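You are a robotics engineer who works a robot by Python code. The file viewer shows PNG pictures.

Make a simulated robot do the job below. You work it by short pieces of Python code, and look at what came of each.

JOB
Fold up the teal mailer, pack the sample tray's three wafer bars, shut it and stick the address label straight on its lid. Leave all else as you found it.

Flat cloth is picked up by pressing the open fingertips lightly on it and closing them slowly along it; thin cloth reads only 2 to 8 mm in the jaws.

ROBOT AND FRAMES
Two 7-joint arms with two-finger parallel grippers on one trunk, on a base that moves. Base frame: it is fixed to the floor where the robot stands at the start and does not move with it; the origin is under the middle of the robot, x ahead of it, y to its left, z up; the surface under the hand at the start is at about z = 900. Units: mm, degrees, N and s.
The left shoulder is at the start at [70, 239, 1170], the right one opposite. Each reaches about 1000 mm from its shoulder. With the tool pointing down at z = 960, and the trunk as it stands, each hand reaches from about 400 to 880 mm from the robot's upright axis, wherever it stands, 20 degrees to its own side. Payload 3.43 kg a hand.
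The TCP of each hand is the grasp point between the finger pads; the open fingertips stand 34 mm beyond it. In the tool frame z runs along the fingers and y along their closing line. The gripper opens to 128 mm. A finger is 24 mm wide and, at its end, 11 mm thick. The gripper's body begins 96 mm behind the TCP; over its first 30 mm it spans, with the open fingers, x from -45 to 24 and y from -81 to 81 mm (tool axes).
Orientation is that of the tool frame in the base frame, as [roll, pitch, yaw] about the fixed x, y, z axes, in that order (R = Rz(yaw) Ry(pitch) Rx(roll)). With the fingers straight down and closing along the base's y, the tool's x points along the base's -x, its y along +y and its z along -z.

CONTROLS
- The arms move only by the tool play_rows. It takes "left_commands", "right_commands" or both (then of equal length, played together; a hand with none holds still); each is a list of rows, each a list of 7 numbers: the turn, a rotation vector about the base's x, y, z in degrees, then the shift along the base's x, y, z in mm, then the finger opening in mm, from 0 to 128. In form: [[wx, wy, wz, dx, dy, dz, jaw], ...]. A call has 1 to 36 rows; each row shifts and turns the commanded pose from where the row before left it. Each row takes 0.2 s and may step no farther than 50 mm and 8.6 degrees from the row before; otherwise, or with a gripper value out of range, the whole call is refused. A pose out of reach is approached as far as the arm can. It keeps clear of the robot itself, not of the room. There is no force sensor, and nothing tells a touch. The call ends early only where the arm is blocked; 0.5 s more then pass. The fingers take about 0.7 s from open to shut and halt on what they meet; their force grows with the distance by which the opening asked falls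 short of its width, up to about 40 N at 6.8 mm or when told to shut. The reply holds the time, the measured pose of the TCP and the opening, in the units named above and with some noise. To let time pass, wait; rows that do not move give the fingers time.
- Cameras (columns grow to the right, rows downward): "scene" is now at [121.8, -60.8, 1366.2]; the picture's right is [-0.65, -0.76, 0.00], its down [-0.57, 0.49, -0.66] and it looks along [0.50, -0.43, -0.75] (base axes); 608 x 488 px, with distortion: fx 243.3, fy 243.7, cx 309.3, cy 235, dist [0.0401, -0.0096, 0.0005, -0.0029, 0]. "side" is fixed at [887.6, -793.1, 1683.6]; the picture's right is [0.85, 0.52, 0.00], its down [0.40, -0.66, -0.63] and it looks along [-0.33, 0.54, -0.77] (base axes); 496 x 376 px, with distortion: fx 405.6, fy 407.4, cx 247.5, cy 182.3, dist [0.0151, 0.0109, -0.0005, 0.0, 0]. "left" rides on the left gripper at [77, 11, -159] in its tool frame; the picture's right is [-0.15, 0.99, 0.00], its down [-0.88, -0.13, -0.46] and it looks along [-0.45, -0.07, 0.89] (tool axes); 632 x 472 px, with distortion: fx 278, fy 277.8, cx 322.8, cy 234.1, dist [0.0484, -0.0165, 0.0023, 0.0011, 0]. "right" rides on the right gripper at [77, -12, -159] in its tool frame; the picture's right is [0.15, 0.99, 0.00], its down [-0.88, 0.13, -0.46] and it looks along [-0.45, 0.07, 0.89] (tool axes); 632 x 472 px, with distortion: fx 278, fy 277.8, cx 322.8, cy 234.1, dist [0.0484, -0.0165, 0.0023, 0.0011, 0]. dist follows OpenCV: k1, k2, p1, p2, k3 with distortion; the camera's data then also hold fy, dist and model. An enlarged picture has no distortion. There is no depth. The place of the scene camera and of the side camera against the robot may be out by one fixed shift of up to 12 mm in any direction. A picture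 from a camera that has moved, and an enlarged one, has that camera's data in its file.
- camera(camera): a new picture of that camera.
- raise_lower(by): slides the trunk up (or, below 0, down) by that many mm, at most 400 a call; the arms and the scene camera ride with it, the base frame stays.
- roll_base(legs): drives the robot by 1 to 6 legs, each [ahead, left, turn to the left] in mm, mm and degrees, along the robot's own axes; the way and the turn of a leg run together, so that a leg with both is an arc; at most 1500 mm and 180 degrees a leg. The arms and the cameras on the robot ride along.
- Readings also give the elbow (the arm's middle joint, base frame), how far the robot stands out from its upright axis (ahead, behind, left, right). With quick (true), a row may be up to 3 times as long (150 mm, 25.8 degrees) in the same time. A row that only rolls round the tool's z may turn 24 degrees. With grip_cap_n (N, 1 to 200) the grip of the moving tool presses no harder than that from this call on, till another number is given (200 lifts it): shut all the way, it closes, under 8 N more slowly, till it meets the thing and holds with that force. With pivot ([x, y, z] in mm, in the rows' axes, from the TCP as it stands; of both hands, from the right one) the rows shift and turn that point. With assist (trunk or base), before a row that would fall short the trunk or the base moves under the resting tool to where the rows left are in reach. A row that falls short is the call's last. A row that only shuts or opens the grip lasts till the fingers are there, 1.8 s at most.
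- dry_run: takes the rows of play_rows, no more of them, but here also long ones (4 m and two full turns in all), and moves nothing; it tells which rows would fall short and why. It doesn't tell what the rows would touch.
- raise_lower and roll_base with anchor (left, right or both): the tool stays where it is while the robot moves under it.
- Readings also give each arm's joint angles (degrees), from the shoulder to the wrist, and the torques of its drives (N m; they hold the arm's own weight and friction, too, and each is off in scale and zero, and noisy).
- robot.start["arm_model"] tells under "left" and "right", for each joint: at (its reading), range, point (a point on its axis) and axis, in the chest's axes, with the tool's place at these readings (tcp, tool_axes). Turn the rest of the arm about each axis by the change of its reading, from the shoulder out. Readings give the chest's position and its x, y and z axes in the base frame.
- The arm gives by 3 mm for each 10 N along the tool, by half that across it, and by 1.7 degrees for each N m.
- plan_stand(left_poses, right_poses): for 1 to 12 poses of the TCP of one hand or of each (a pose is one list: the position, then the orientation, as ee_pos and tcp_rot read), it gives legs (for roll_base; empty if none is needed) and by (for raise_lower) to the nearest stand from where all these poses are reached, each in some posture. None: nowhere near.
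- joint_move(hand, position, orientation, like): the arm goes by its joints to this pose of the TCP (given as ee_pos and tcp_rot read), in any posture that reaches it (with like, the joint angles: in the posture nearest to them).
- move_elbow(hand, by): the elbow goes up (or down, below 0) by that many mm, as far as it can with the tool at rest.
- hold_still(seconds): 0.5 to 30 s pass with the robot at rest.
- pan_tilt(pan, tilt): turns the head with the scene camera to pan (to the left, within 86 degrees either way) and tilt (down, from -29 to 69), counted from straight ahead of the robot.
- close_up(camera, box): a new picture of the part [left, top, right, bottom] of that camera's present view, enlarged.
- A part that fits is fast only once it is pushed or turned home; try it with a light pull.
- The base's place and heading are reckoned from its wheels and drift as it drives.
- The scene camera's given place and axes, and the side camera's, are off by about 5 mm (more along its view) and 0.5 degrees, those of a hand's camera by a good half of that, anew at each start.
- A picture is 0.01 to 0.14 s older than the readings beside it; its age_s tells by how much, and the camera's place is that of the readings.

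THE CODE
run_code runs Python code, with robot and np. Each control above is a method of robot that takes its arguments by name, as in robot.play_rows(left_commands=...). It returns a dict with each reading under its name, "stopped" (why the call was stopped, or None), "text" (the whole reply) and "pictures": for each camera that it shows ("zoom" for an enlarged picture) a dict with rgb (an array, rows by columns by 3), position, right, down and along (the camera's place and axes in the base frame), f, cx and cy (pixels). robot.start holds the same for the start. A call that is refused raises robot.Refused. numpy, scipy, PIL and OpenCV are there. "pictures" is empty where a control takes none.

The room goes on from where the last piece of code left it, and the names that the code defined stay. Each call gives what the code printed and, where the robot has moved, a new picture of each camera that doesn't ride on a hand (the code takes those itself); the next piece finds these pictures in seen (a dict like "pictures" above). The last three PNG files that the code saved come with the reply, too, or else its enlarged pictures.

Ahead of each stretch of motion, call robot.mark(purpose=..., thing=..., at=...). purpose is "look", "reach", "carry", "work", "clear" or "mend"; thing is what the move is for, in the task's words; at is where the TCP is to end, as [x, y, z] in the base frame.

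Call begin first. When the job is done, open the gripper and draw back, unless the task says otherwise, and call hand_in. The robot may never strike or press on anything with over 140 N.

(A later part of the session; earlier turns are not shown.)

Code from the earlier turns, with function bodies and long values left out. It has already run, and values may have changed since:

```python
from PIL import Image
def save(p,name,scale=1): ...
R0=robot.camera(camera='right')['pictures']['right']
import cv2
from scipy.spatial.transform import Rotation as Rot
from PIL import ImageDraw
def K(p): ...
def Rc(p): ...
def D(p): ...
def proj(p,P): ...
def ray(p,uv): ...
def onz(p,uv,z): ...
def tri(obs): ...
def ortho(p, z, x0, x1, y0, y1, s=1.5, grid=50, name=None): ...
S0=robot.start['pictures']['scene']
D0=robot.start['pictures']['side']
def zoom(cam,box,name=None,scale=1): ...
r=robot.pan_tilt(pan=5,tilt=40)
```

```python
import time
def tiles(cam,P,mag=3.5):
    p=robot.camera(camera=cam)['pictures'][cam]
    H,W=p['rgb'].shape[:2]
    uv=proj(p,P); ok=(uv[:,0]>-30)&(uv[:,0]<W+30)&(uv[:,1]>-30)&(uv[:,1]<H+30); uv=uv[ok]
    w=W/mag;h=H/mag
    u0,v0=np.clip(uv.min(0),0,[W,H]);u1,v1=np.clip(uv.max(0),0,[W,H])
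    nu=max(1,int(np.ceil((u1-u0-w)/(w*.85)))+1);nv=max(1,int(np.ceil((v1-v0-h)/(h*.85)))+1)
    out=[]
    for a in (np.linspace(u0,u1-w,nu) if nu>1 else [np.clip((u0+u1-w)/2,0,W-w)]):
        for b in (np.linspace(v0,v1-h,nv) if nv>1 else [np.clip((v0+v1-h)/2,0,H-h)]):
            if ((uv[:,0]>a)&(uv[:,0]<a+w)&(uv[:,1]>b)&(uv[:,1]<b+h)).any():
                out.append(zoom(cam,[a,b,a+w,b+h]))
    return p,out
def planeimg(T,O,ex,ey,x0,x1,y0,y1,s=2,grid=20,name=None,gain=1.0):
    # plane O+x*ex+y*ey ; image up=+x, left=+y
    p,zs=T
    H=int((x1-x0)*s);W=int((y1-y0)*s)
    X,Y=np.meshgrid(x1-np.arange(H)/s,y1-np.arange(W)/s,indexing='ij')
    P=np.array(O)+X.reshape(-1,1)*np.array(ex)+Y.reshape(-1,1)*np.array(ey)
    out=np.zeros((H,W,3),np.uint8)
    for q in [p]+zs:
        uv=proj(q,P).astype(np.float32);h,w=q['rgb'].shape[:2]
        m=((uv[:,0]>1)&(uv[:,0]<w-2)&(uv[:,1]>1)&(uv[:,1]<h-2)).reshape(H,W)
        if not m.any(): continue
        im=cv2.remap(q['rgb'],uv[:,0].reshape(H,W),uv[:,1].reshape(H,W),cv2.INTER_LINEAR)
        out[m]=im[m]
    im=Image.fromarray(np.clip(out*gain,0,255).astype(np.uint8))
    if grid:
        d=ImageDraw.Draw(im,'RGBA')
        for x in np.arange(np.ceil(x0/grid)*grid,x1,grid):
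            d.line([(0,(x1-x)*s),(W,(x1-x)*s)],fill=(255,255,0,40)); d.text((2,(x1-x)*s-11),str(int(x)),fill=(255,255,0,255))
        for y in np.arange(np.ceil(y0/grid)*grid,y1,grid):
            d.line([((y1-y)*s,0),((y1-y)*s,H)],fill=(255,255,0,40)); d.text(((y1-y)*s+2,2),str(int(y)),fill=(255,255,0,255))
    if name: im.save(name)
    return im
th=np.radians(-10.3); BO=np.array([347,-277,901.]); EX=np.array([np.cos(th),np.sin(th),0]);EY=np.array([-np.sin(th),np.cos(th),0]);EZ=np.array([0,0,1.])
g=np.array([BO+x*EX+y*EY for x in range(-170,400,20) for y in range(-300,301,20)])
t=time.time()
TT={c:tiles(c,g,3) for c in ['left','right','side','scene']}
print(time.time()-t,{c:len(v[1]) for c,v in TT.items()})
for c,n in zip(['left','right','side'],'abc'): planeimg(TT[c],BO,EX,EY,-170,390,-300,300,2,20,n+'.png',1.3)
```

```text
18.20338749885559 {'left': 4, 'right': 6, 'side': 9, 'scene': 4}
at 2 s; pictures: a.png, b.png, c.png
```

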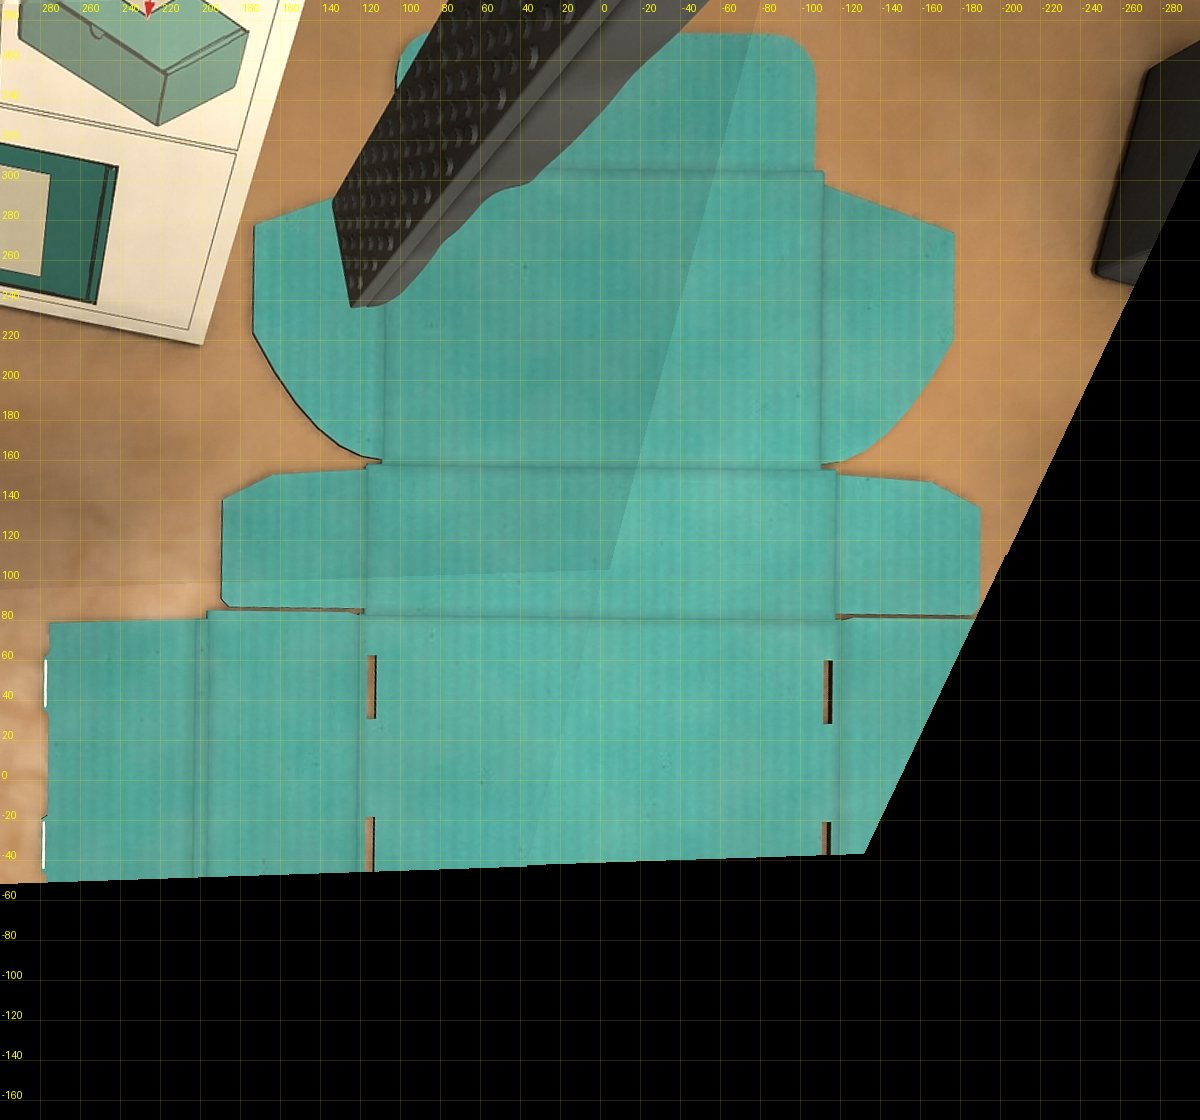

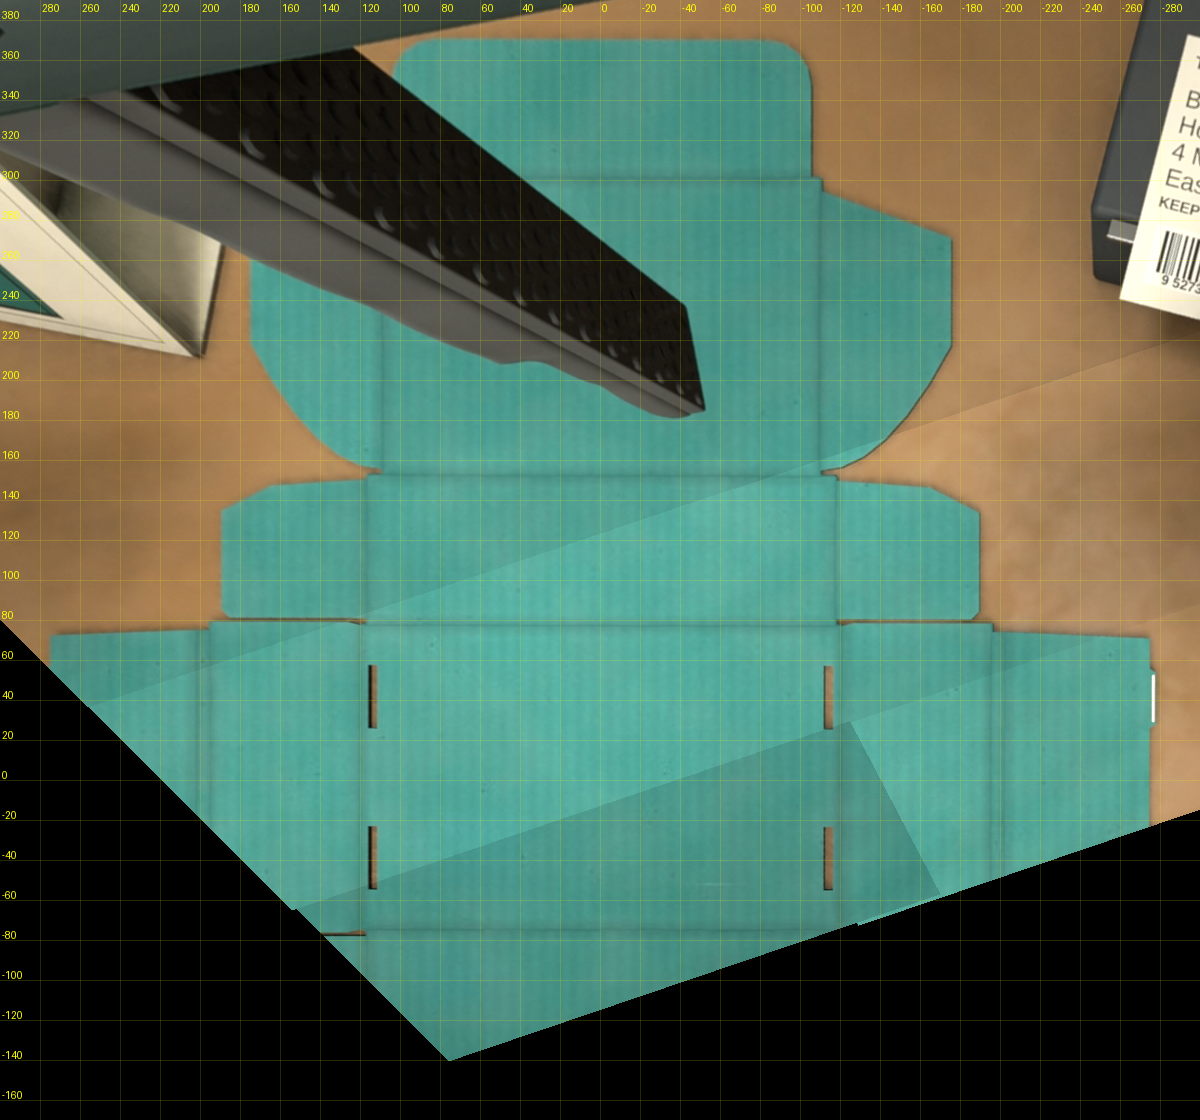

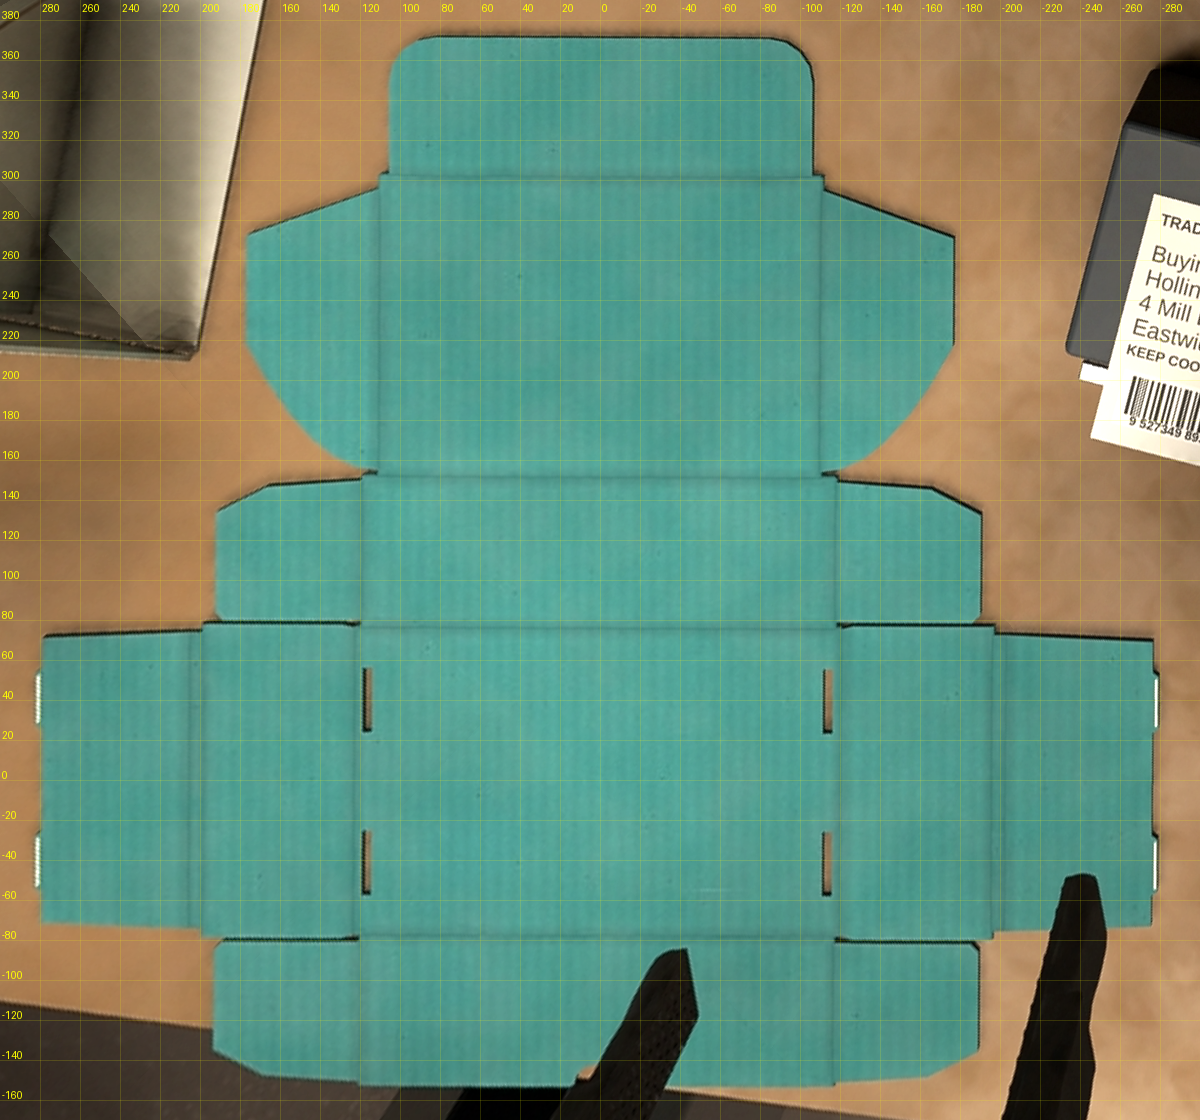

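```python
z=zoom('side',[0,0,300,227],'a.png',2.1)
z=zoom('side',[85,245,215,375],'b.png',2.1)
z=zoom('side',[20,70,170,215],'c.png',2.1)
```

```text
at 2 s; pictures: a.png, b.png, c.png
```

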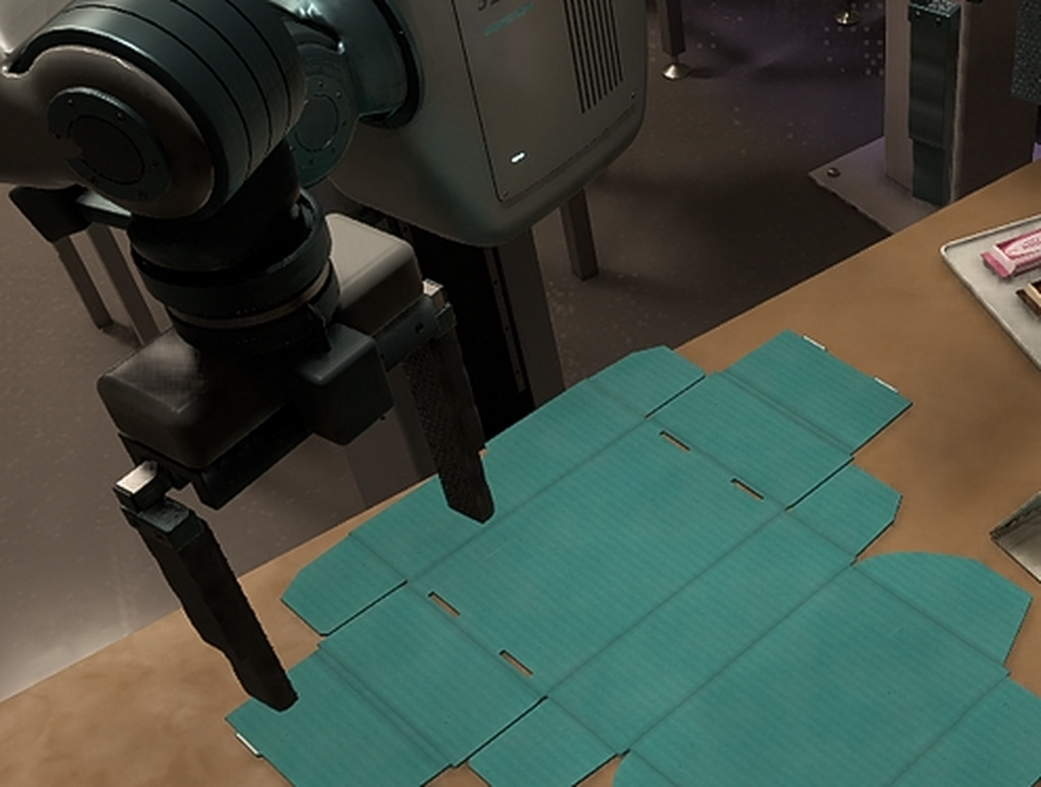

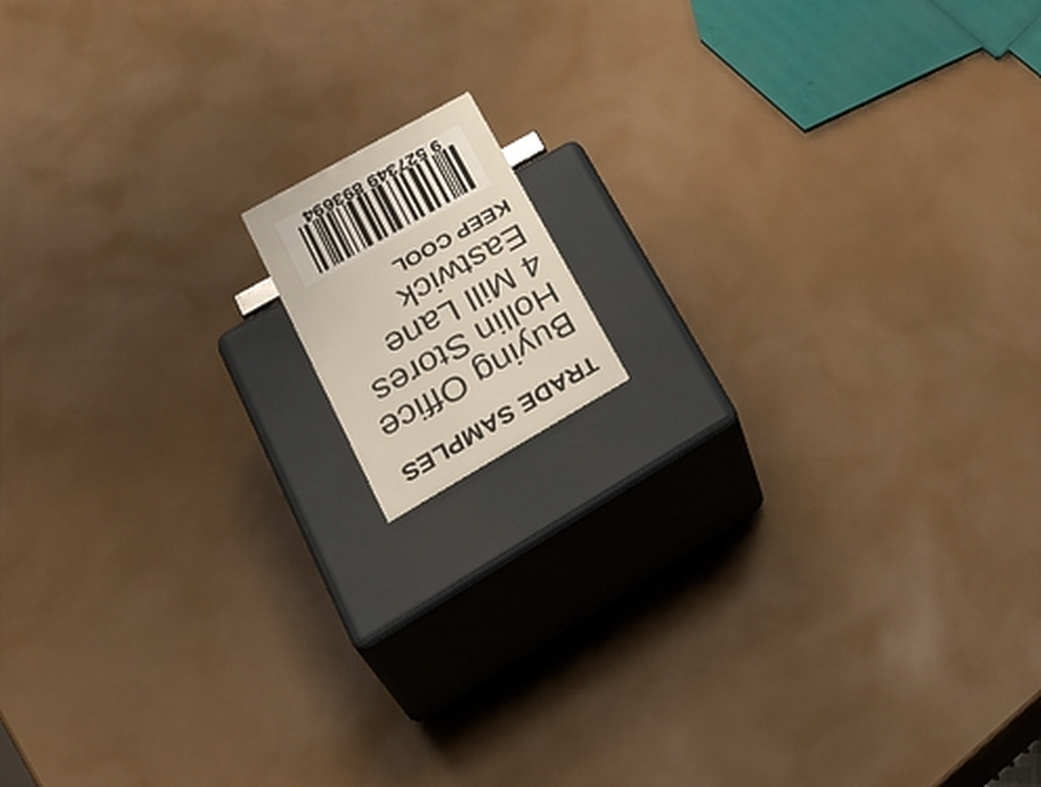

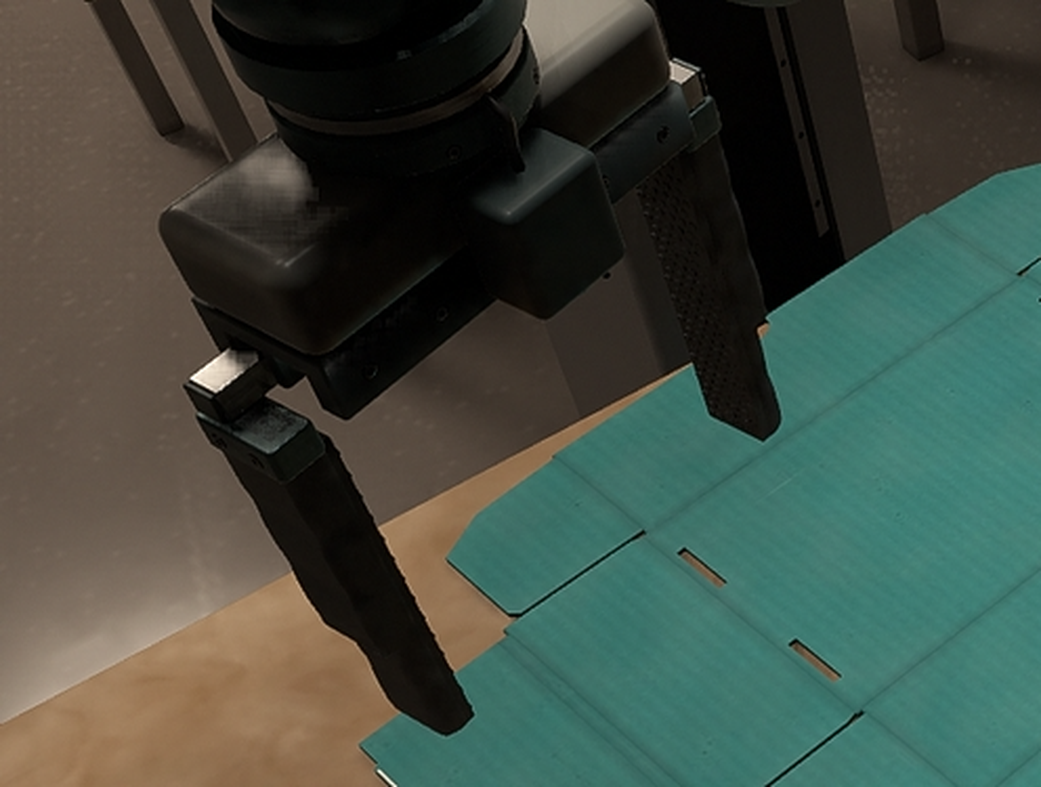

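```python
st=r
def Rrpy(rpy): return Rot.from_euler('xyz',rpy,degrees=True).as_matrix()
Rl=Rrpy(st['left_tcp_rot']);pl=np.array(st['left_ee_pos'])
g2=np.array([pl+Rl@[12,y,z] for y in range(-100,101,10) for z in range(-300,50,10)])
T=tiles('scene',g2,3)
planeimg(T,pl+Rl@[12,0,0],-Rl[:,2],Rl[:,1],-50,230,-120,120,4,10,'a.png',2.0)
Rr=Rrpy(st['right_tcp_rot']);pr=np.array(st['right_ee_pos'])
g2=np.array([pr+Rr@[x,64,z] for x in range(-50,51,10) for z in range(-120,50,10)])
T=tiles('right',g2,2)
planeimg(T,pr+Rr@[0,64,0],-Rr[:,2],Rr[:,0],-50,110,-50,50,6,10,'b.png',3.5)
ortho(D0,0,-1500,600,-1000,1000,0.5,200,name='c.png')
```

```text
at 2 s; pictures: a.png, b.png, c.png
```

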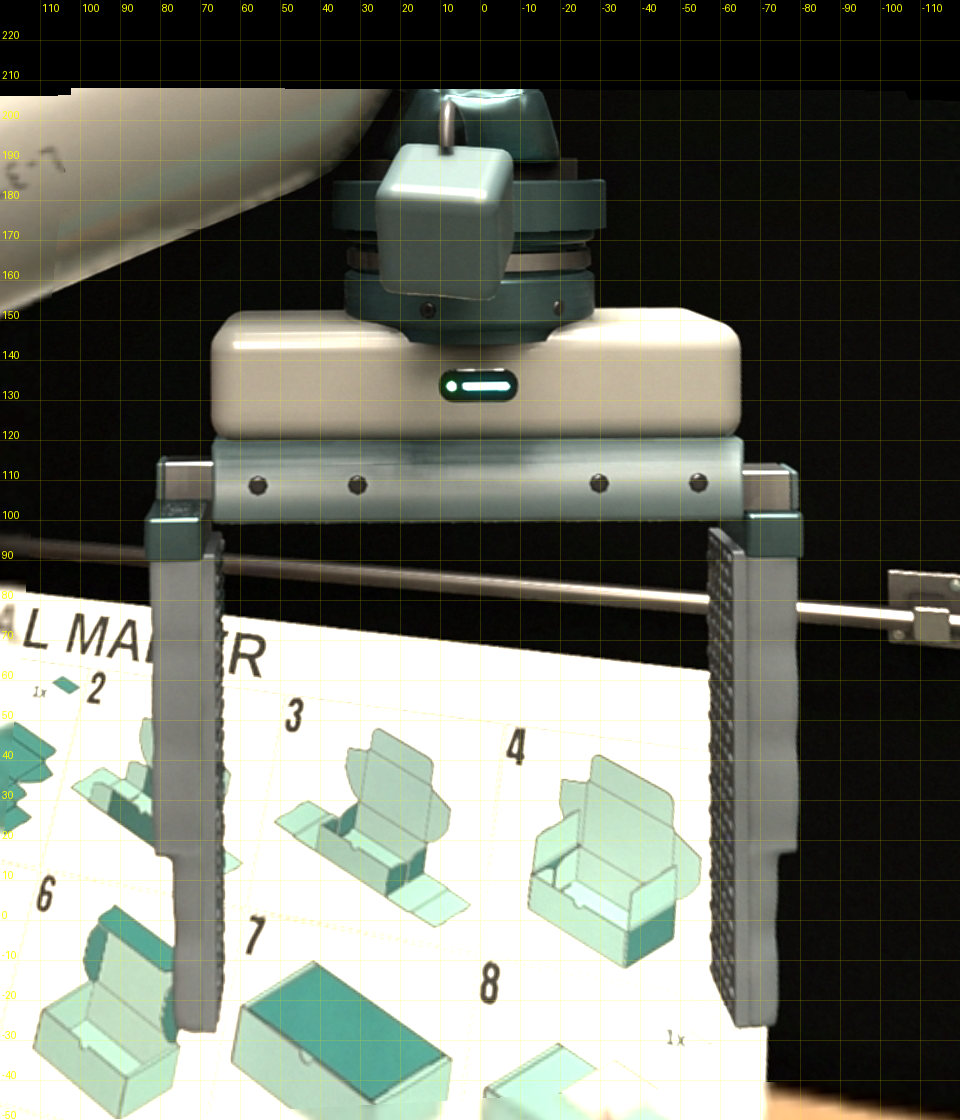

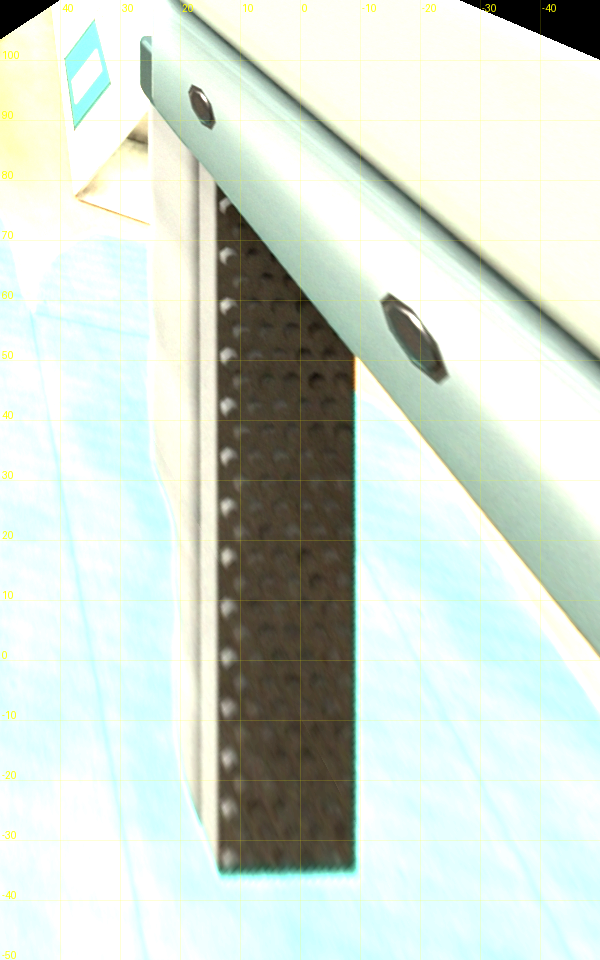

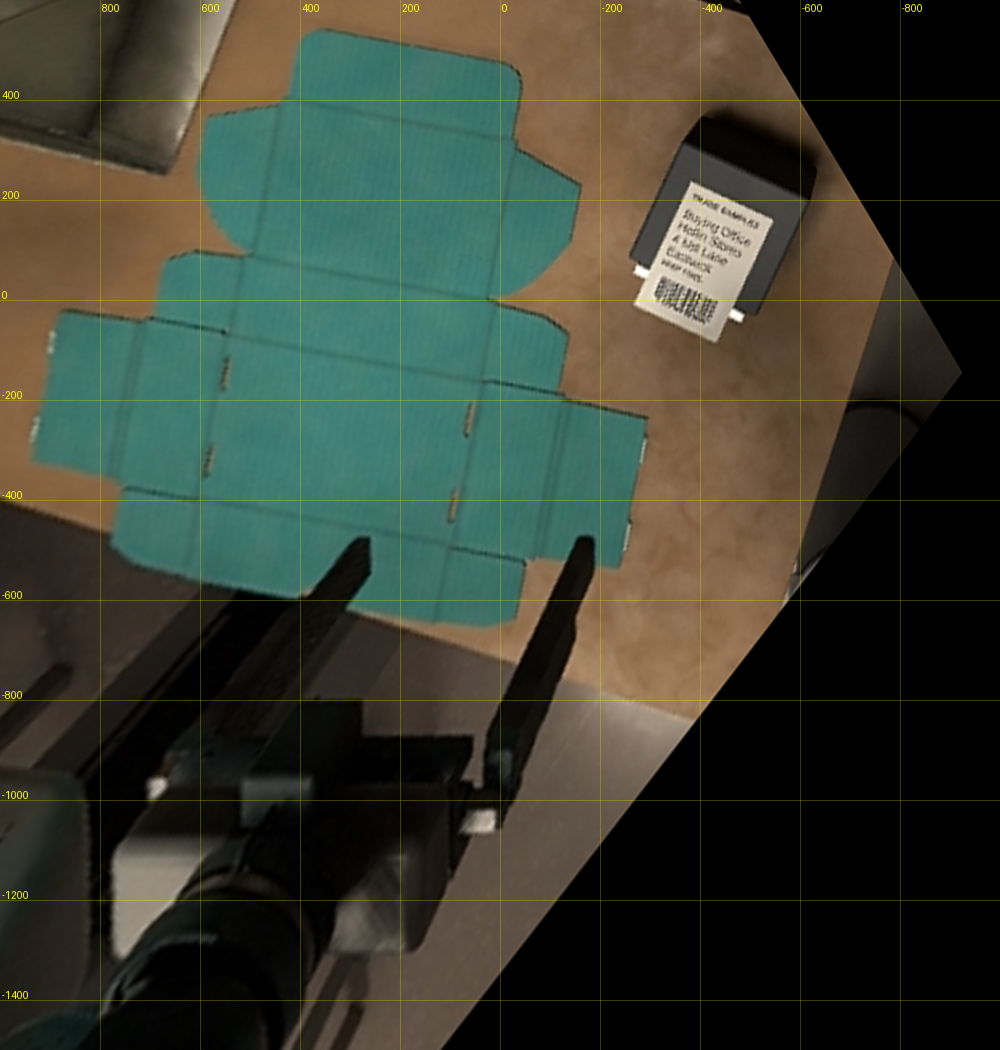

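```python
from scipy.optimize import least_squares
AM=robot.start['arm_model']
def fk(h,q,full=False):
    m=AM[h];R=np.eye(3);t=np.zeros(3);pts=[]
    for i in range(7):
        a=np.array(m['axis'][i]);a=a/np.linalg.norm(a);p=np.array(m['point'][i])
        pts.append(R@p+t)
        Ri=Rot.from_rotvec(a*np.radians(q[i]-m['at'][i])).as_matrix()
        t=R@(p-Ri@p)+t;R=R@Ri
    P=R@np.array(m['tcp'])+t;Rt=R@np.array(m['tool_axes']).T
    return (P,Rt,pts) if full else (P,Rt)
def ik(h,P,Rt,q0,w=0.02):
    rg=np.array(AM[h]['range']);q0=np.clip(np.array(q0,float),rg[:,0]+1.1,rg[:,1]-1.1)
    def f(q):
        p,R=fk(h,q); return np.r_[p-P,4*np.degrees(Rot.from_matrix(R@Rt.T).as_rotvec()),w*(q-q0)]
    s=least_squares(f,q0,bounds=(rg[:,0]+1,rg[:,1]-1),max_nfev=60)
    return s.x,np.linalg.norm(s.fun[:6])
RD=np.diag([-1.,1,-1])
def ori(yaw=0,left=0,back=0):
    # in box frame: spin about own axis by yaw (ccw from above), then lean top to the left / top back toward robot
    v=np.array([-left,-back,0.])
    return Rot.from_rotvec(np.radians(v)).as_matrix()@Rot.from_euler('z',yaw,degrees=True).as_matrix()@RD
print(ori(0,30,0)[:,2],ori(0,0,30)[:,2],ori(90,50,0)[:,0])
def test(Dd,dz,seqs):
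    for h,seq in seqs.items():
        q=np.array(AM[h]['at'])
        for name,tip,R in seq:
            P=np.array(tip,float)-34*R[:,2]+[Dd,0,900-1169-dz]
            q,e=ik(h,P,R,q); pts=fk(h,q,True)[2]
            print(h[0],name.ljust(10),'err %.1f'%e,q.round(0),'elbow',pts[3].round(0))
seqs={'left':[('up',[0,200,150],ori(45,25,0)),('pin',[0,100,2],ori(90,50,0)),('side',[0,290,0],ori(0,0,0)),('in',[0,60,30],ori(0,-15,0)),('bar',[87,490,5],ori(-20,0,0)),('bar2',[87,490,5],ori(60,0,0))],
'right':[('mid',[-100,-100,150],ori(0,0,10)),('front',[-158,35,-5],ori(0,-15,25)),('fr2',[-55,20,50],ori(0,-15,25)),('wingroot',[229,-125,0],ori(-90,0,-2)),('wingroot2',[150,-125,150],ori(-90,0,-10)),('backpush',[90,-60,55],ori(-90,-55,0)),('ear',[-90,-170,40],ori(-90,-40,0)),('side',[0,-290,0],ori(0,0,0)),('in',[0,-60,30],ori(0,15,0)),('label',[240,-320,95],ori(90,0,80))]}
for Dd,dz in [(540,0),(540,100)]:
    print(Dd,dz);test(Dd,dz,seqs)
```

```text
[ 0.        -0.5       -0.8660254] [ 0.5        0.        -0.8660254] [-2.22044605e-16 -6.42787610e-01  7.66044443e-01]
540 0
l up         err 0.0 [ 85.  52. -63. 110. -72.  91. -73.] elbow [353. 561. -10.]
l pin        err 0.0 [ 62.  53. -66. 112. -74.  57. -43.] elbow [ 322.  564. -124.]
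l side       err 0.0 [  82.   53.  -80.  114.  -92.   96. -120.] elbow [347. 565. -32.]
l in         err 0.0 [ 89.  15. -86. 102. -90. 109. -94.] elbow [488. 323.  -1.]
l bar        err 13.8 [  93.   61.  -95.   87.  -90.   89. -171.] elbow [304. 600.  12.]
l bar2       err 0.0 [ 94.  60. -95.  84. -88.  89. -96.] elbow [306. 598.  13.]
r mid        err 8.1 [-65. 146.  89. 132. 104. -85.  98.] elbow [ 404. -449.  160.]
r front      err 116.1 [-65. 146.  60. 143.  66. -42. 114.] elbow [ 409. -453.  144.]
r fr2        err 67.5 [-65. 146.  66. 139.  65. -50. 114.] elbow [ 408. -452.  148.]
r wingroot   err 130.6 [-65. 146.  52.  93. 110. -49. 138.] elbow [ 409. -455.  141.]
r wingroot2  err 87.4 [-65. 146.  72.  88. 117. -78. 140.] elbow [ 407. -451.  151.]
r backpush   err 34.6 [-65. 142.  47. 101. 163. -30. 101.] elbow [ 396. -480.  132.]
r ear        err 0.0 [-44. 131.  22. 129. 151. -24. 104.] elbow [ 289. -553.  189.]
r side       err 0.0 [-48. 146.  26. 114. 115. -46.  50.] elbow [ 355. -465.  224.]
r in         err 111.5 [-65. 146.  66. 120.  99. -68.  80.] elbow [ 408. -452.  148.]
r label      err 0.0 [-65. 138.  29. 115. -12. -64.  47.] elbow [ 377. -510.  116.]
540 100
l up         err 0.0 [ 76.  54. -67. 113. -80.  83. -77.] elbow [336. 572. -55.]
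l pin        err 0.0 [ 53.  51. -69. 106. -77.  52. -52.] elbow [ 309.  553. -170.]
l side       err 0.0 [  74.   53.  -85.  112. -101.   87. -121.] elbow [342. 563. -73.]
l in         err 0.0 [  81.   15.  -91.  101. -100.  104.  -94.] elbow [483. 323. -67.]
l bar        err 13.1 [  92.   59. -108.   86.  -90.   74. -171.] elbow [314. 592.  -3.]
l bar2       err 0.0 [  92.   58. -108.   83.  -87.   74.  -96.] elbow [317. 590.  -2.]
r mid        err 20.0 [-65. 146.  71. 137.  90. -70. 101.] elbow [ 408. -451.  150.]
r front      err 155.7 [-65. 146.  42. 143.  43. -31. 125.] elbow [ 409. -458.  136.]
r fr2        err 105.0 [-65. 146.  49. 138.  48. -38. 121.] elbow [ 409. -456.  139.]
r wingroot   err 166.4 [-65. 146.  42.  97. 108. -36. 140.] elbow [ 409. -458.  136.]
r wingroot2  err 96.5 [-65. 146.  59.  93. 117. -64. 139.] elbow [ 409. -453.  144.]
r backpush   err 77.3 [-65. 146.  37. 106. 163. -18.  98.] elbow [ 408. -460.  134.]
r ear        err 0.0 [-60. 133.  22. 125. 155. -14.  92.] elbow [ 341. -541.  130.]
r side       err 0.0 [-61. 146.  27. 112. 101. -40.  59.] elbow [ 397. -464.  153.]
r in         err 140.3 [-65. 146.  53. 123.  92. -53.  82.] elbow [ 409. -455.  141.]
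r label      err 45.3 [-65. 146.  15. 112. -18. -61.  64.] elbow [ 405. -469.  126.]
at 2 s; pictures: none, as the robot has not moved
```

```python
def test(Dd,dz,seqs,q0s):
    for h,seq in seqs.items():
        q=np.array(q0s[h],float)
        for name,tip,R in seq:
            P=np.array(tip,float)-34*R[:,2]+[Dd,0,900-1169-dz]
            q,e=ik(h,P,R,q0s[h]); pts=fk(h,q,True)[2]
            print(h[0],name.ljust(10),'err %.1f'%e,q.round(0),'elbow',pts[3].round(0),'wrist',pts[5].round(0))
sr={'right':seqs['right']+[('label2',[240,-320,95],ori(-90,0,80)),('stick',[-50,0,80],ori(-90,0,75)),('stick2',[-50,0,80],ori(90,0,75))]}
for q0 in [(70,45,65,110,80,90,95),(70,45,65,110,-100,-90,-85)]:
  for Dd,dz in [(560,80)]:
    print(Dd,dz);test(Dd,dz,sr,{'right':q0})
```

```text
560 80
r mid        err 148.1 [141. -22. 146. 138.  86.  64.  85.] elbow [343. -93. 297.] wrist [ 401. -308.   43.]
r front      err 205.6 [ 99. -22. 146. 143. 118. 102.  45.] elbow [469. -94.  42.] wrist [ 320. -306. -175.]
r fr2        err 196.9 [114. -22. 146. 134. 112.  91.  63.] elbow [445. -93. 143.] wrist [ 412. -310. -115.]
r wingroot   err 172.2 [107. -22. 146.  88. 111.  45. 171.] elbow [461. -93.  92.] wrist [ 649. -251. -141.]
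r wingroot2  err 205.6 [125. -22. 146. 105.  95.  57. 171.] elbow [411. -93. 213.] wrist [ 588. -287.    0.]
r backpush   err 105.8 [107. -20. 146. 105. 108.  94. 171.] elbow [ 466. -109.   94.] wrist [ 558. -303. -167.]
r ear        err 16.9 [116. -15. 146. 126.  90.  77. 171.] elbow [ 453. -146.  164.] wrist [ 452. -347. -107.]
r side       err 2.4 [117. -22. 146. 109.  73.  43. 114.] elbow [437. -93. 164.] wrist [ 561. -293.  -79.]
r in         err 179.1 [100. -22. 146.  46.  40.  90. 171.] elbow [469. -94.  42.] wrist [ 779. -113.  -90.]
r label      err 7.0 [ 43.  50. -58. 105. 163.  48. 171.] elbow [ 283. -546. -205.] wrist [ 533. -319. -216.]
r label2     err 44.2 [106. -11. 146. 104. 163.  77. 129.] elbow [ 480. -172.   95.] wrist [ 544. -366. -174.]
r stick      err 229.9 [105. -22. 146. 143. 140. 114. 116.] elbow [463. -93.  81.] wrist [ 336. -306. -149.]
r stick2     err 229.9 [105. -22. 146. 143. 140. 114. -64.] elbow [463. -93.  81.] wrist [ 336. -306. -149.]
560 80
r mid        err 148.1 [141. -22. 146. 138. -94. -64. -95.] elbow [343. -93. 297.] wrist [ 401. -308.   43.]
r front      err 205.6 [ 100.  -22.  146.  143.  -62. -102. -135.] elbow [469. -94.  42.] wrist [ 320. -306. -175.]
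r fr2        err 196.8 [ 114.  -22.  146.  134.  -68.  -91. -117.] elbow [445. -93. 143.] wrist [ 412. -310. -114.]
r wingroot   err 0.1 [  94.  -22.  129.   38. -123.  -74.   81.] elbow [ 473. -100.   10.] wrist [ 798. -125.  -79.]
r wingroot2  err 12.7 [ 114.  -22.  146.   52. -139.  -85.   80.] elbow [446. -93. 142.] wrist [ 773. -133.   66.]
r backpush   err 0.0 [104. -22. 139.  87. -79. -96.  28.] elbow [465. -96.  75.] wrist [ 650. -281. -139.]
r ear        err 0.0 [112. -22. 138. 123. -89. -87.  -2.] elbow [452. -97. 128.] wrist [ 470. -343. -102.]
r side       err 2.4 [ 117.  -22.  146.  109. -107.  -43.  -66.] elbow [437. -93. 164.] wrist [ 561. -293.  -79.]
r in         err 154.3 [  83.  -22.  146.    3. -157. -112.   23.] elbow [464. -94. -77.] wrist [ 773.   41. -104.]
r label      err 0.1 [ 21.   5.   8. 106.  13. -48. -99.] elbow [ 250. -277. -385.] wrist [ 534. -320. -207.]
r label2     err 0.0 [102. -18. 146. 106.   1. -78. -52.] elbow [ 476. -124.   62.] wrist [ 534. -320. -207.]
r stick      err 229.9 [ 105.  -22.  146.  143.  -40. -114.  -64.] elbow [463. -93.  81.] wrist [ 336. -306. -150.]
r stick2     err 339.2 [ 125.  -22.  146.  123.  -72.  -75. -171.] elbow [411. -93. 213.] wrist [ 486. -308.  -37.]
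at 2 s; pictures: none, as the robot has not moved
```

```python
for q0 in [(70,45,-65,110,-80,90,95),(70,45,-65,110,-80,90,-95),(70,45,-65,110,100,-90,85)]:
  for Dd,dz in [(560,80)]:
    print(Dd,dz,q0);test(Dd,dz,sr,{'right':q0})
```

```text
560 80 (70, 45, -65, 110, -80, 90, 95)
r mid        err 0.1 [ 134.   21. -129.  132.  100.  -51.   96.] elbow [ 375. -368.  269.] wrist [ 413. -100.   67.]
r front      err 0.0 [  99.    4. -125.  142.   39.  -74.  151.] elbow [ 493. -242.   52.] wrist [ 289.  -33. -118.]
r fr2        err 0.0 [ 123.    2. -140.  132.   42.  -41.  153.] elbow [ 438. -232.  216.] wrist [392. -48. -63.]
r wingroot   err 0.1 [ 82.   8. -85.  38. -97.  88. -60.] elbow [ 491. -264.  -54.] wrist [ 798. -125.  -79.]
r wingroot2  err 0.0 [ 90.  15. -77.  58. -90. 108. -47.] elbow [ 487. -321.    8.] wrist [ 757. -125.   67.]
r backpush   err 0.0 [ 51.  34. -46.  87. -80.  72. -55.] elbow [ 369. -455. -212.] wrist [ 650. -281. -139.]
r ear        err 0.0 [ 48.  61. -55. 123. -83.  65. -39.] elbow [ 252. -599. -138.] wrist [ 470. -343. -102.]
r side       err 130.5 [ 110.   42. -146.   87.  -36.   51.  171.] elbow [ 385. -512.   89.] wrist [ 633. -407. -115.]
r in         err 206.5 [ 113.   13. -146.   86.  -19.   47.  171.] elbow [ 466. -313.  140.] wrist [ 663. -144.  -77.]
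r label      err 0.1 [  24.   -8.   21.  106. -163.   52.   61.] elbow [ 270. -193. -375.] wrist [ 534. -320. -207.]
r label2     err 0.3 [  24.   -7.   21.  106. -163.   52. -118.] elbow [ 269. -195. -375.] wrist [ 534. -320. -207.]
r stick      err 5.6 [ 105.  -22. -144.  136. -142.  114.   83.] elbow [450. -59.  75.] wrist [ 254.   -1. -194.]
r stick2     err 113.4 [  63.   19.  -82.  140. -163.  114.  171.] elbow [ 441. -344. -180.] wrist [324. -42. -83.]
560 80 (70, 45, -65, 110, -80, 90, -95)
r mid        err 0.0 [ 85.  30. -72. 132. -92. 106. -80.] elbow [ 452. -425.  -18.] wrist [ 413. -100.   67.]
r front      err 0.0 [  59.   16.  -87.  142. -145.  106.  -69.] elbow [ 427. -326. -215.] wrist [ 289.  -33. -118.]
r fr2        err 0.0 [  68.   22.  -79.  132. -132.   96.  -80.] elbow [ 448. -372. -142.] wrist [392. -48. -63.]
r wingroot   err 0.0 [  81.    8.  -81.   38. -101.   90.  -60.] elbow [ 491. -264.  -60.] wrist [ 798. -125.  -79.]
r wingroot2  err 0.0 [ 90.  15. -77.  58. -90. 108. -47.] elbow [ 487. -321.    8.] wrist [ 757. -125.   67.]
r backpush   err 0.0 [ 58.  38. -60.  87. -71.  63. -57.] elbow [ 378. -479. -170.] wrist [ 650. -281. -139.]
r ear        err 0.0 [ 55.  63. -64. 123. -81.  61. -40.] elbow [ 256. -605. -112.] wrist [ 470. -343. -102.]
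r side       err 0.0 [  70.   51.  -76.  109. -102.   93. -124.] elbow [ 345. -551.  -89.] wrist [ 560. -290.  -79.]
r in         err 0.0 [  81.   15.  -87.   98. -101.  107.  -98.] elbow [ 483. -319.  -64.] wrist [560.  10. -58.]
r label      err 78.9 [  96.   49. -117.  105. -163.   53. -171.] elbow [ 368. -543.   19.] wrist [ 569. -306. -114.]
r label2     err 0.1 [  24.   -8.   21.  106. -163.   52. -119.] elbow [ 270. -192. -375.] wrist [ 534. -320. -207.]
r stick      err 5.6 [ 105.  -22. -144.  136. -142.  114.   83.] elbow [450. -59.  75.] wrist [ 254.   -1. -194.]
r stick2     err 5.6 [ 105.  -22. -144.  136. -142.  114.  -97.] elbow [450. -59.  75.] wrist [ 254.   -1. -194.]
560 80 (70, 45, -65, 110, 100, -90, 85)
r mid        err 0.0 [  85.   30.  -72.  132.   88. -106.  100.] elbow [ 452. -425.  -18.] wrist [ 413. -100.   67.]
r front      err 0.0 [  59.   16.  -87.  142.   35. -106.  111.] elbow [ 427. -326. -215.] wrist [ 289.  -33. -118.]
r fr2        err 0.0 [ 68.  22. -79. 132.  48. -96. 100.] elbow [ 448. -372. -142.] wrist [392. -48. -63.]
r wingroot   err 0.0 [ 81.   8. -81.  38.  79. -90. 120.] elbow [ 491. -264.  -60.] wrist [ 798. -125.  -79.]
r wingroot2  err 0.0 [  90.   15.  -77.   58.   90. -108.  133.] elbow [ 487. -321.    8.] wrist [ 757. -125.   67.]
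r backpush   err 0.0 [ 58.  38. -60.  87. 109. -63. 123.] elbow [ 378. -479. -170.] wrist [ 650. -281. -139.]
r ear        err 0.0 [ 55.  63. -64. 123.  99. -61. 140.] elbow [ 256. -605. -112.] wrist [ 470. -343. -102.]
r side       err 0.0 [ 70.  51. -76. 109.  78. -93.  56.] elbow [ 345. -551.  -89.] wrist [ 560. -290.  -79.]
r in         err 0.0 [  81.   15.  -87.   98.   79. -107.   82.] elbow [ 483. -319.  -64.] wrist [560.  10. -58.]
r label      err 0.0 [  75.   53. -103.  106.  -18.  -55.   19.] elbow [ 336. -562.  -78.] wrist [ 534. -320. -207.]
r label2     err 0.0 [ 21.  21.  -9. 106.   5. -45. 109.] elbow [ 241. -389. -361.] wrist [ 534. -320. -207.]
r stick      err 0.0 [  38.   13.  -86.  135.  -40. -114.  157.] elbow [ 332. -300. -330.] wrist [ 249.   -0. -199.]
r stick2     err 5.6 [ 105.  -22. -144.  136.   38. -114.   83.] elbow [450. -59.  75.] wrist [ 254.   -1. -194.]
at 2 s; pictures: none, as the robot has not moved
```

```python
print(onz(R0,[(27,128),(148,179),(0,128)],0))
print(onz(S0,[(440,165),(510,0),(600,130),(520,180)],0))
def toB(P): 
    P=np.asarray(P,float)-BO; return np.stack([P@EX,P@EY,P@EZ+1],-1)
print('label from right cam / side')
gl=np.array([BO+x*EX+y*EY+z*EZ for x in range(200,400,20) for y in range(-400,-220,20) for z in (0,100)])
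TLr=tiles('right',gl,3);TLs=tiles('side',gl,3)
planeimg(TLr,BO+89*EZ,EX,EY,180,400,-400,-200,4,20,'a.png',1.2)
planeimg(TLs,BO+89*EZ,EX,EY,180,400,-400,-200,4,20,'b.png',1.2)
gt=np.array([BO+x*EX+y*EY for x in range(-80,240,20) for y in range(330,640,20)])
TBl=tiles('left',gt,2.5);TBs=tiles('scene',gt,4);TBd=tiles('side',gt,4)
ims=[planeimg(T,BO+14*EZ,EX,EY,-60,240,360,620,2.2,20,None,1.2) for T in (TBl,TBs,TBd)]
def hcat(ims,name):
    W=sum(i.width for i in ims);H=max(i.height for i in ims);o=Image.new('RGB',(W,H));x=0
    for i in ims: o.paste(i,(x,0));x+=i.width
    o.save(name)
hcat(ims,'c.png')
```

```text
[[  723.98125315 -1815.05180589     0.        ]
 [  883.30092462 -1325.19177607     0.        ]
 [  741.27163516 -1932.52949354     0.        ]]
[[ 8.84118921e+02 -2.43968803e+03  0.00000000e+00]
 [ 5.40918745e+03 -1.57637095e+04  2.27373675e-13]
 [ 5.43184299e+01 -4.45801944e+03  0.00000000e+00]
 [ 2.78087151e+02 -2.75189510e+03  0.00000000e+00]]
label from right cam / side
at 2 s; pictures: a.png, b.png, c.png
```

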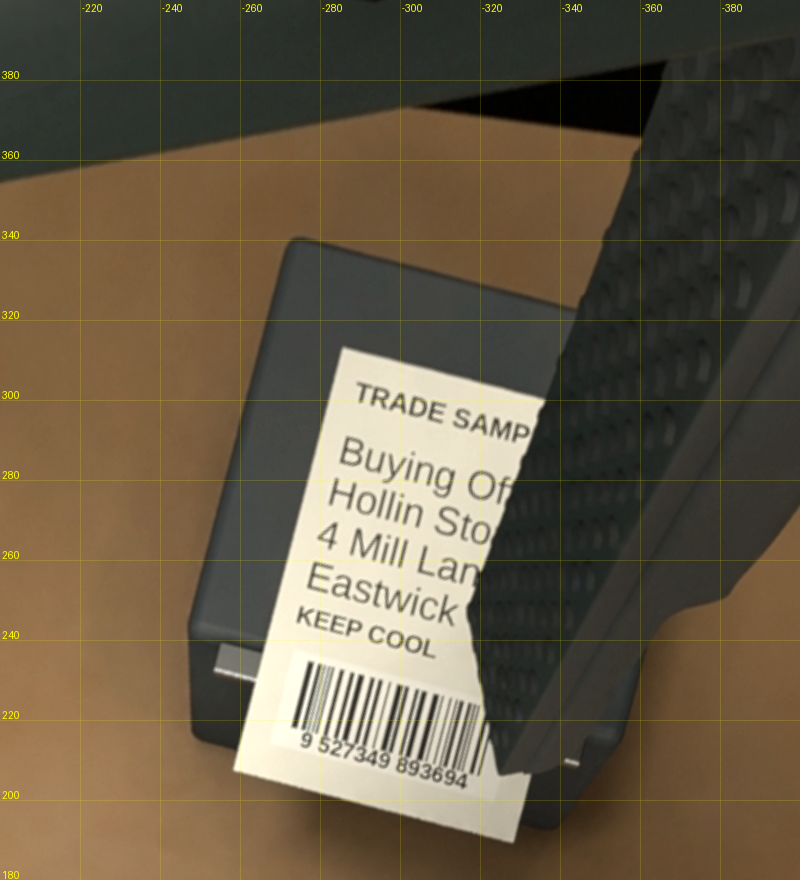

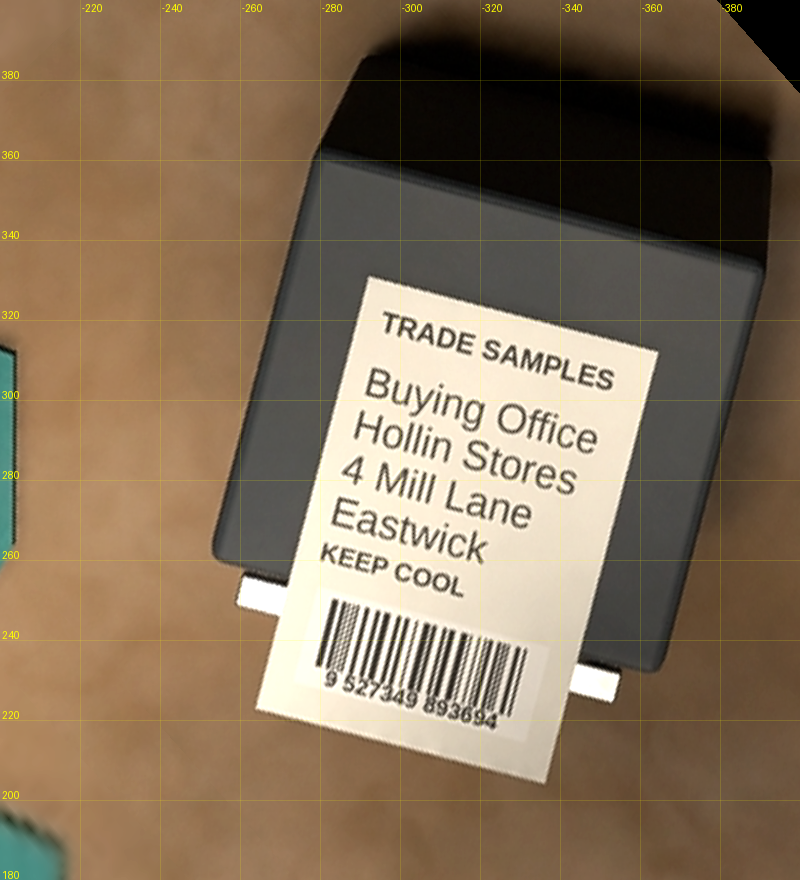

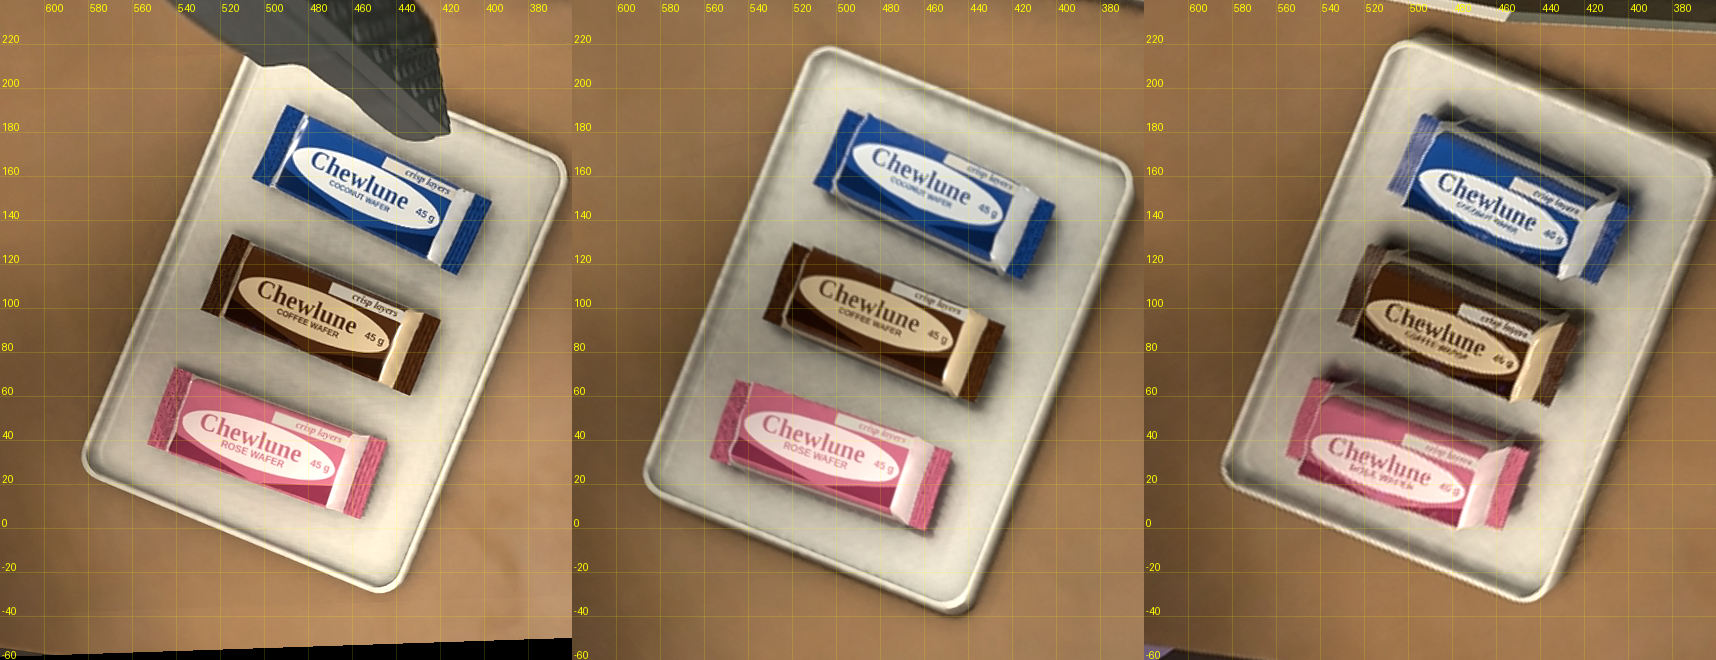

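```python
Rt=BO-570*EX; d=Rt[:2]-[0.7,-0.4]; t_=th
V=np.array([[np.sin(t_)/t_,-(1-np.cos(t_))/t_],[(1-np.cos(t_))/t_,np.sin(t_)/t_]])
leg=np.linalg.solve(V,d); print(leg)
robot.mark(purpose='reach',thing='teal mailer',at=[float(v) for v in BO+[0,0,390]])
r=robot.roll_base(legs=[[float(leg[0]),float(leg[1]),-10.3]]); print(r['stopped'],r['robot x, y, heading'])
r=robot.raise_lower(by=100); print(r['stopped'])
r=robot.pan_tilt(pan=0,tilt=50); print(r['text'])
st=r
```

```text
[-198.23519444 -193.49356733]
None [-212.4, -178.8, -10.5]
None
clock: 7.0
left_ee_pos: [296.2, -302.0, 1291.2]
left_tcp_rot: [179.9, 0.0, 169.4]
left_finger_gap: 128.0
left_joint angles: [104.5, 9.4, -68.0, 92.3, -73.5, 113.0, -90.8]
left_joint torques: [25.85, 2.26, 7.15, -2.25, 0.07, -0.03, 0.03]
left_elbow: [315.1, 10.6, 1387.2]
right_ee_pos: [134.6, -778.1, 1287.4]
right_tcp_rot: [179.9, -0.1, 169.3]
right_finger_gap: 128.2
right_joint angles: [-4.6, 120.6, 15.8, 102.0, 121.9, -92.6, 18.3]
right_joint torques: [9.4, 20.55, 8.79, -5.08, 0.05, -0.33, 0.01]
right_elbow: [-208.9, -792.9, 1489.8]
trunk travel left (down, up): [-750.0, 190.0]
robot x, y, heading: [-212.3, -178.7, -10.5]
stands out: [583.0, 299.0, 349.0, 689.0]
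chest position: [-207.4, -179.0, 1270.2]
chest axes: [[0.9827, -0.1852, -0.0034], [0.1852, 0.9827, 0.0019], [0.003, -0.0025, 1.0]]
head pan, tilt: [0.0, 50.1]
at 7 s; pictures: scene, side
```

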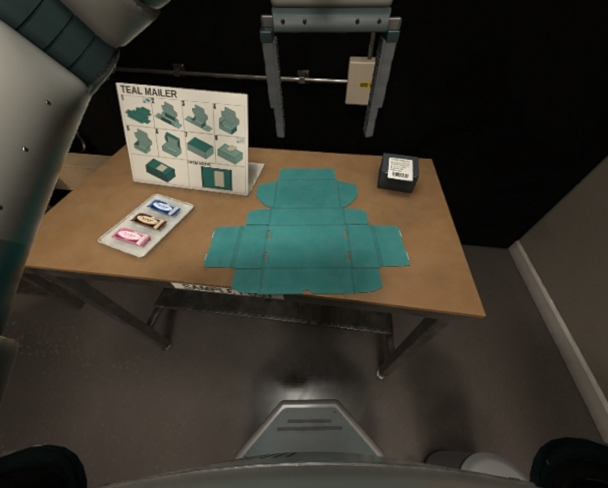

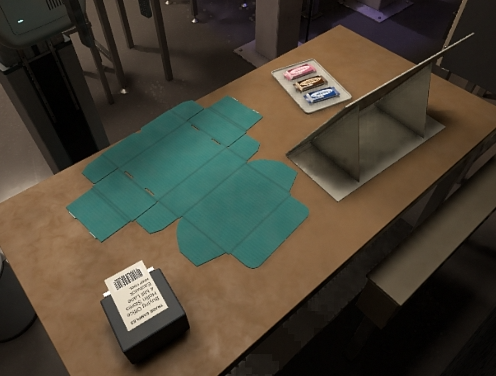

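```python
TT1={c:tiles(c,g,3) for c in ['left','right','scene']}
planeimg(TT1['left'],BO,EX,EY,-200,390,-300,300,2,20,'a.png',1.3)
planeimg(TT1['scene'],BO,EX,EY,-200,390,-300,300,2,20,'b.png',1.3)
z=zoom('scene',[160,230,400,330],'c.png',1.7)
```

```text
at 7 s; pictures: a.png, b.png, c.png
```

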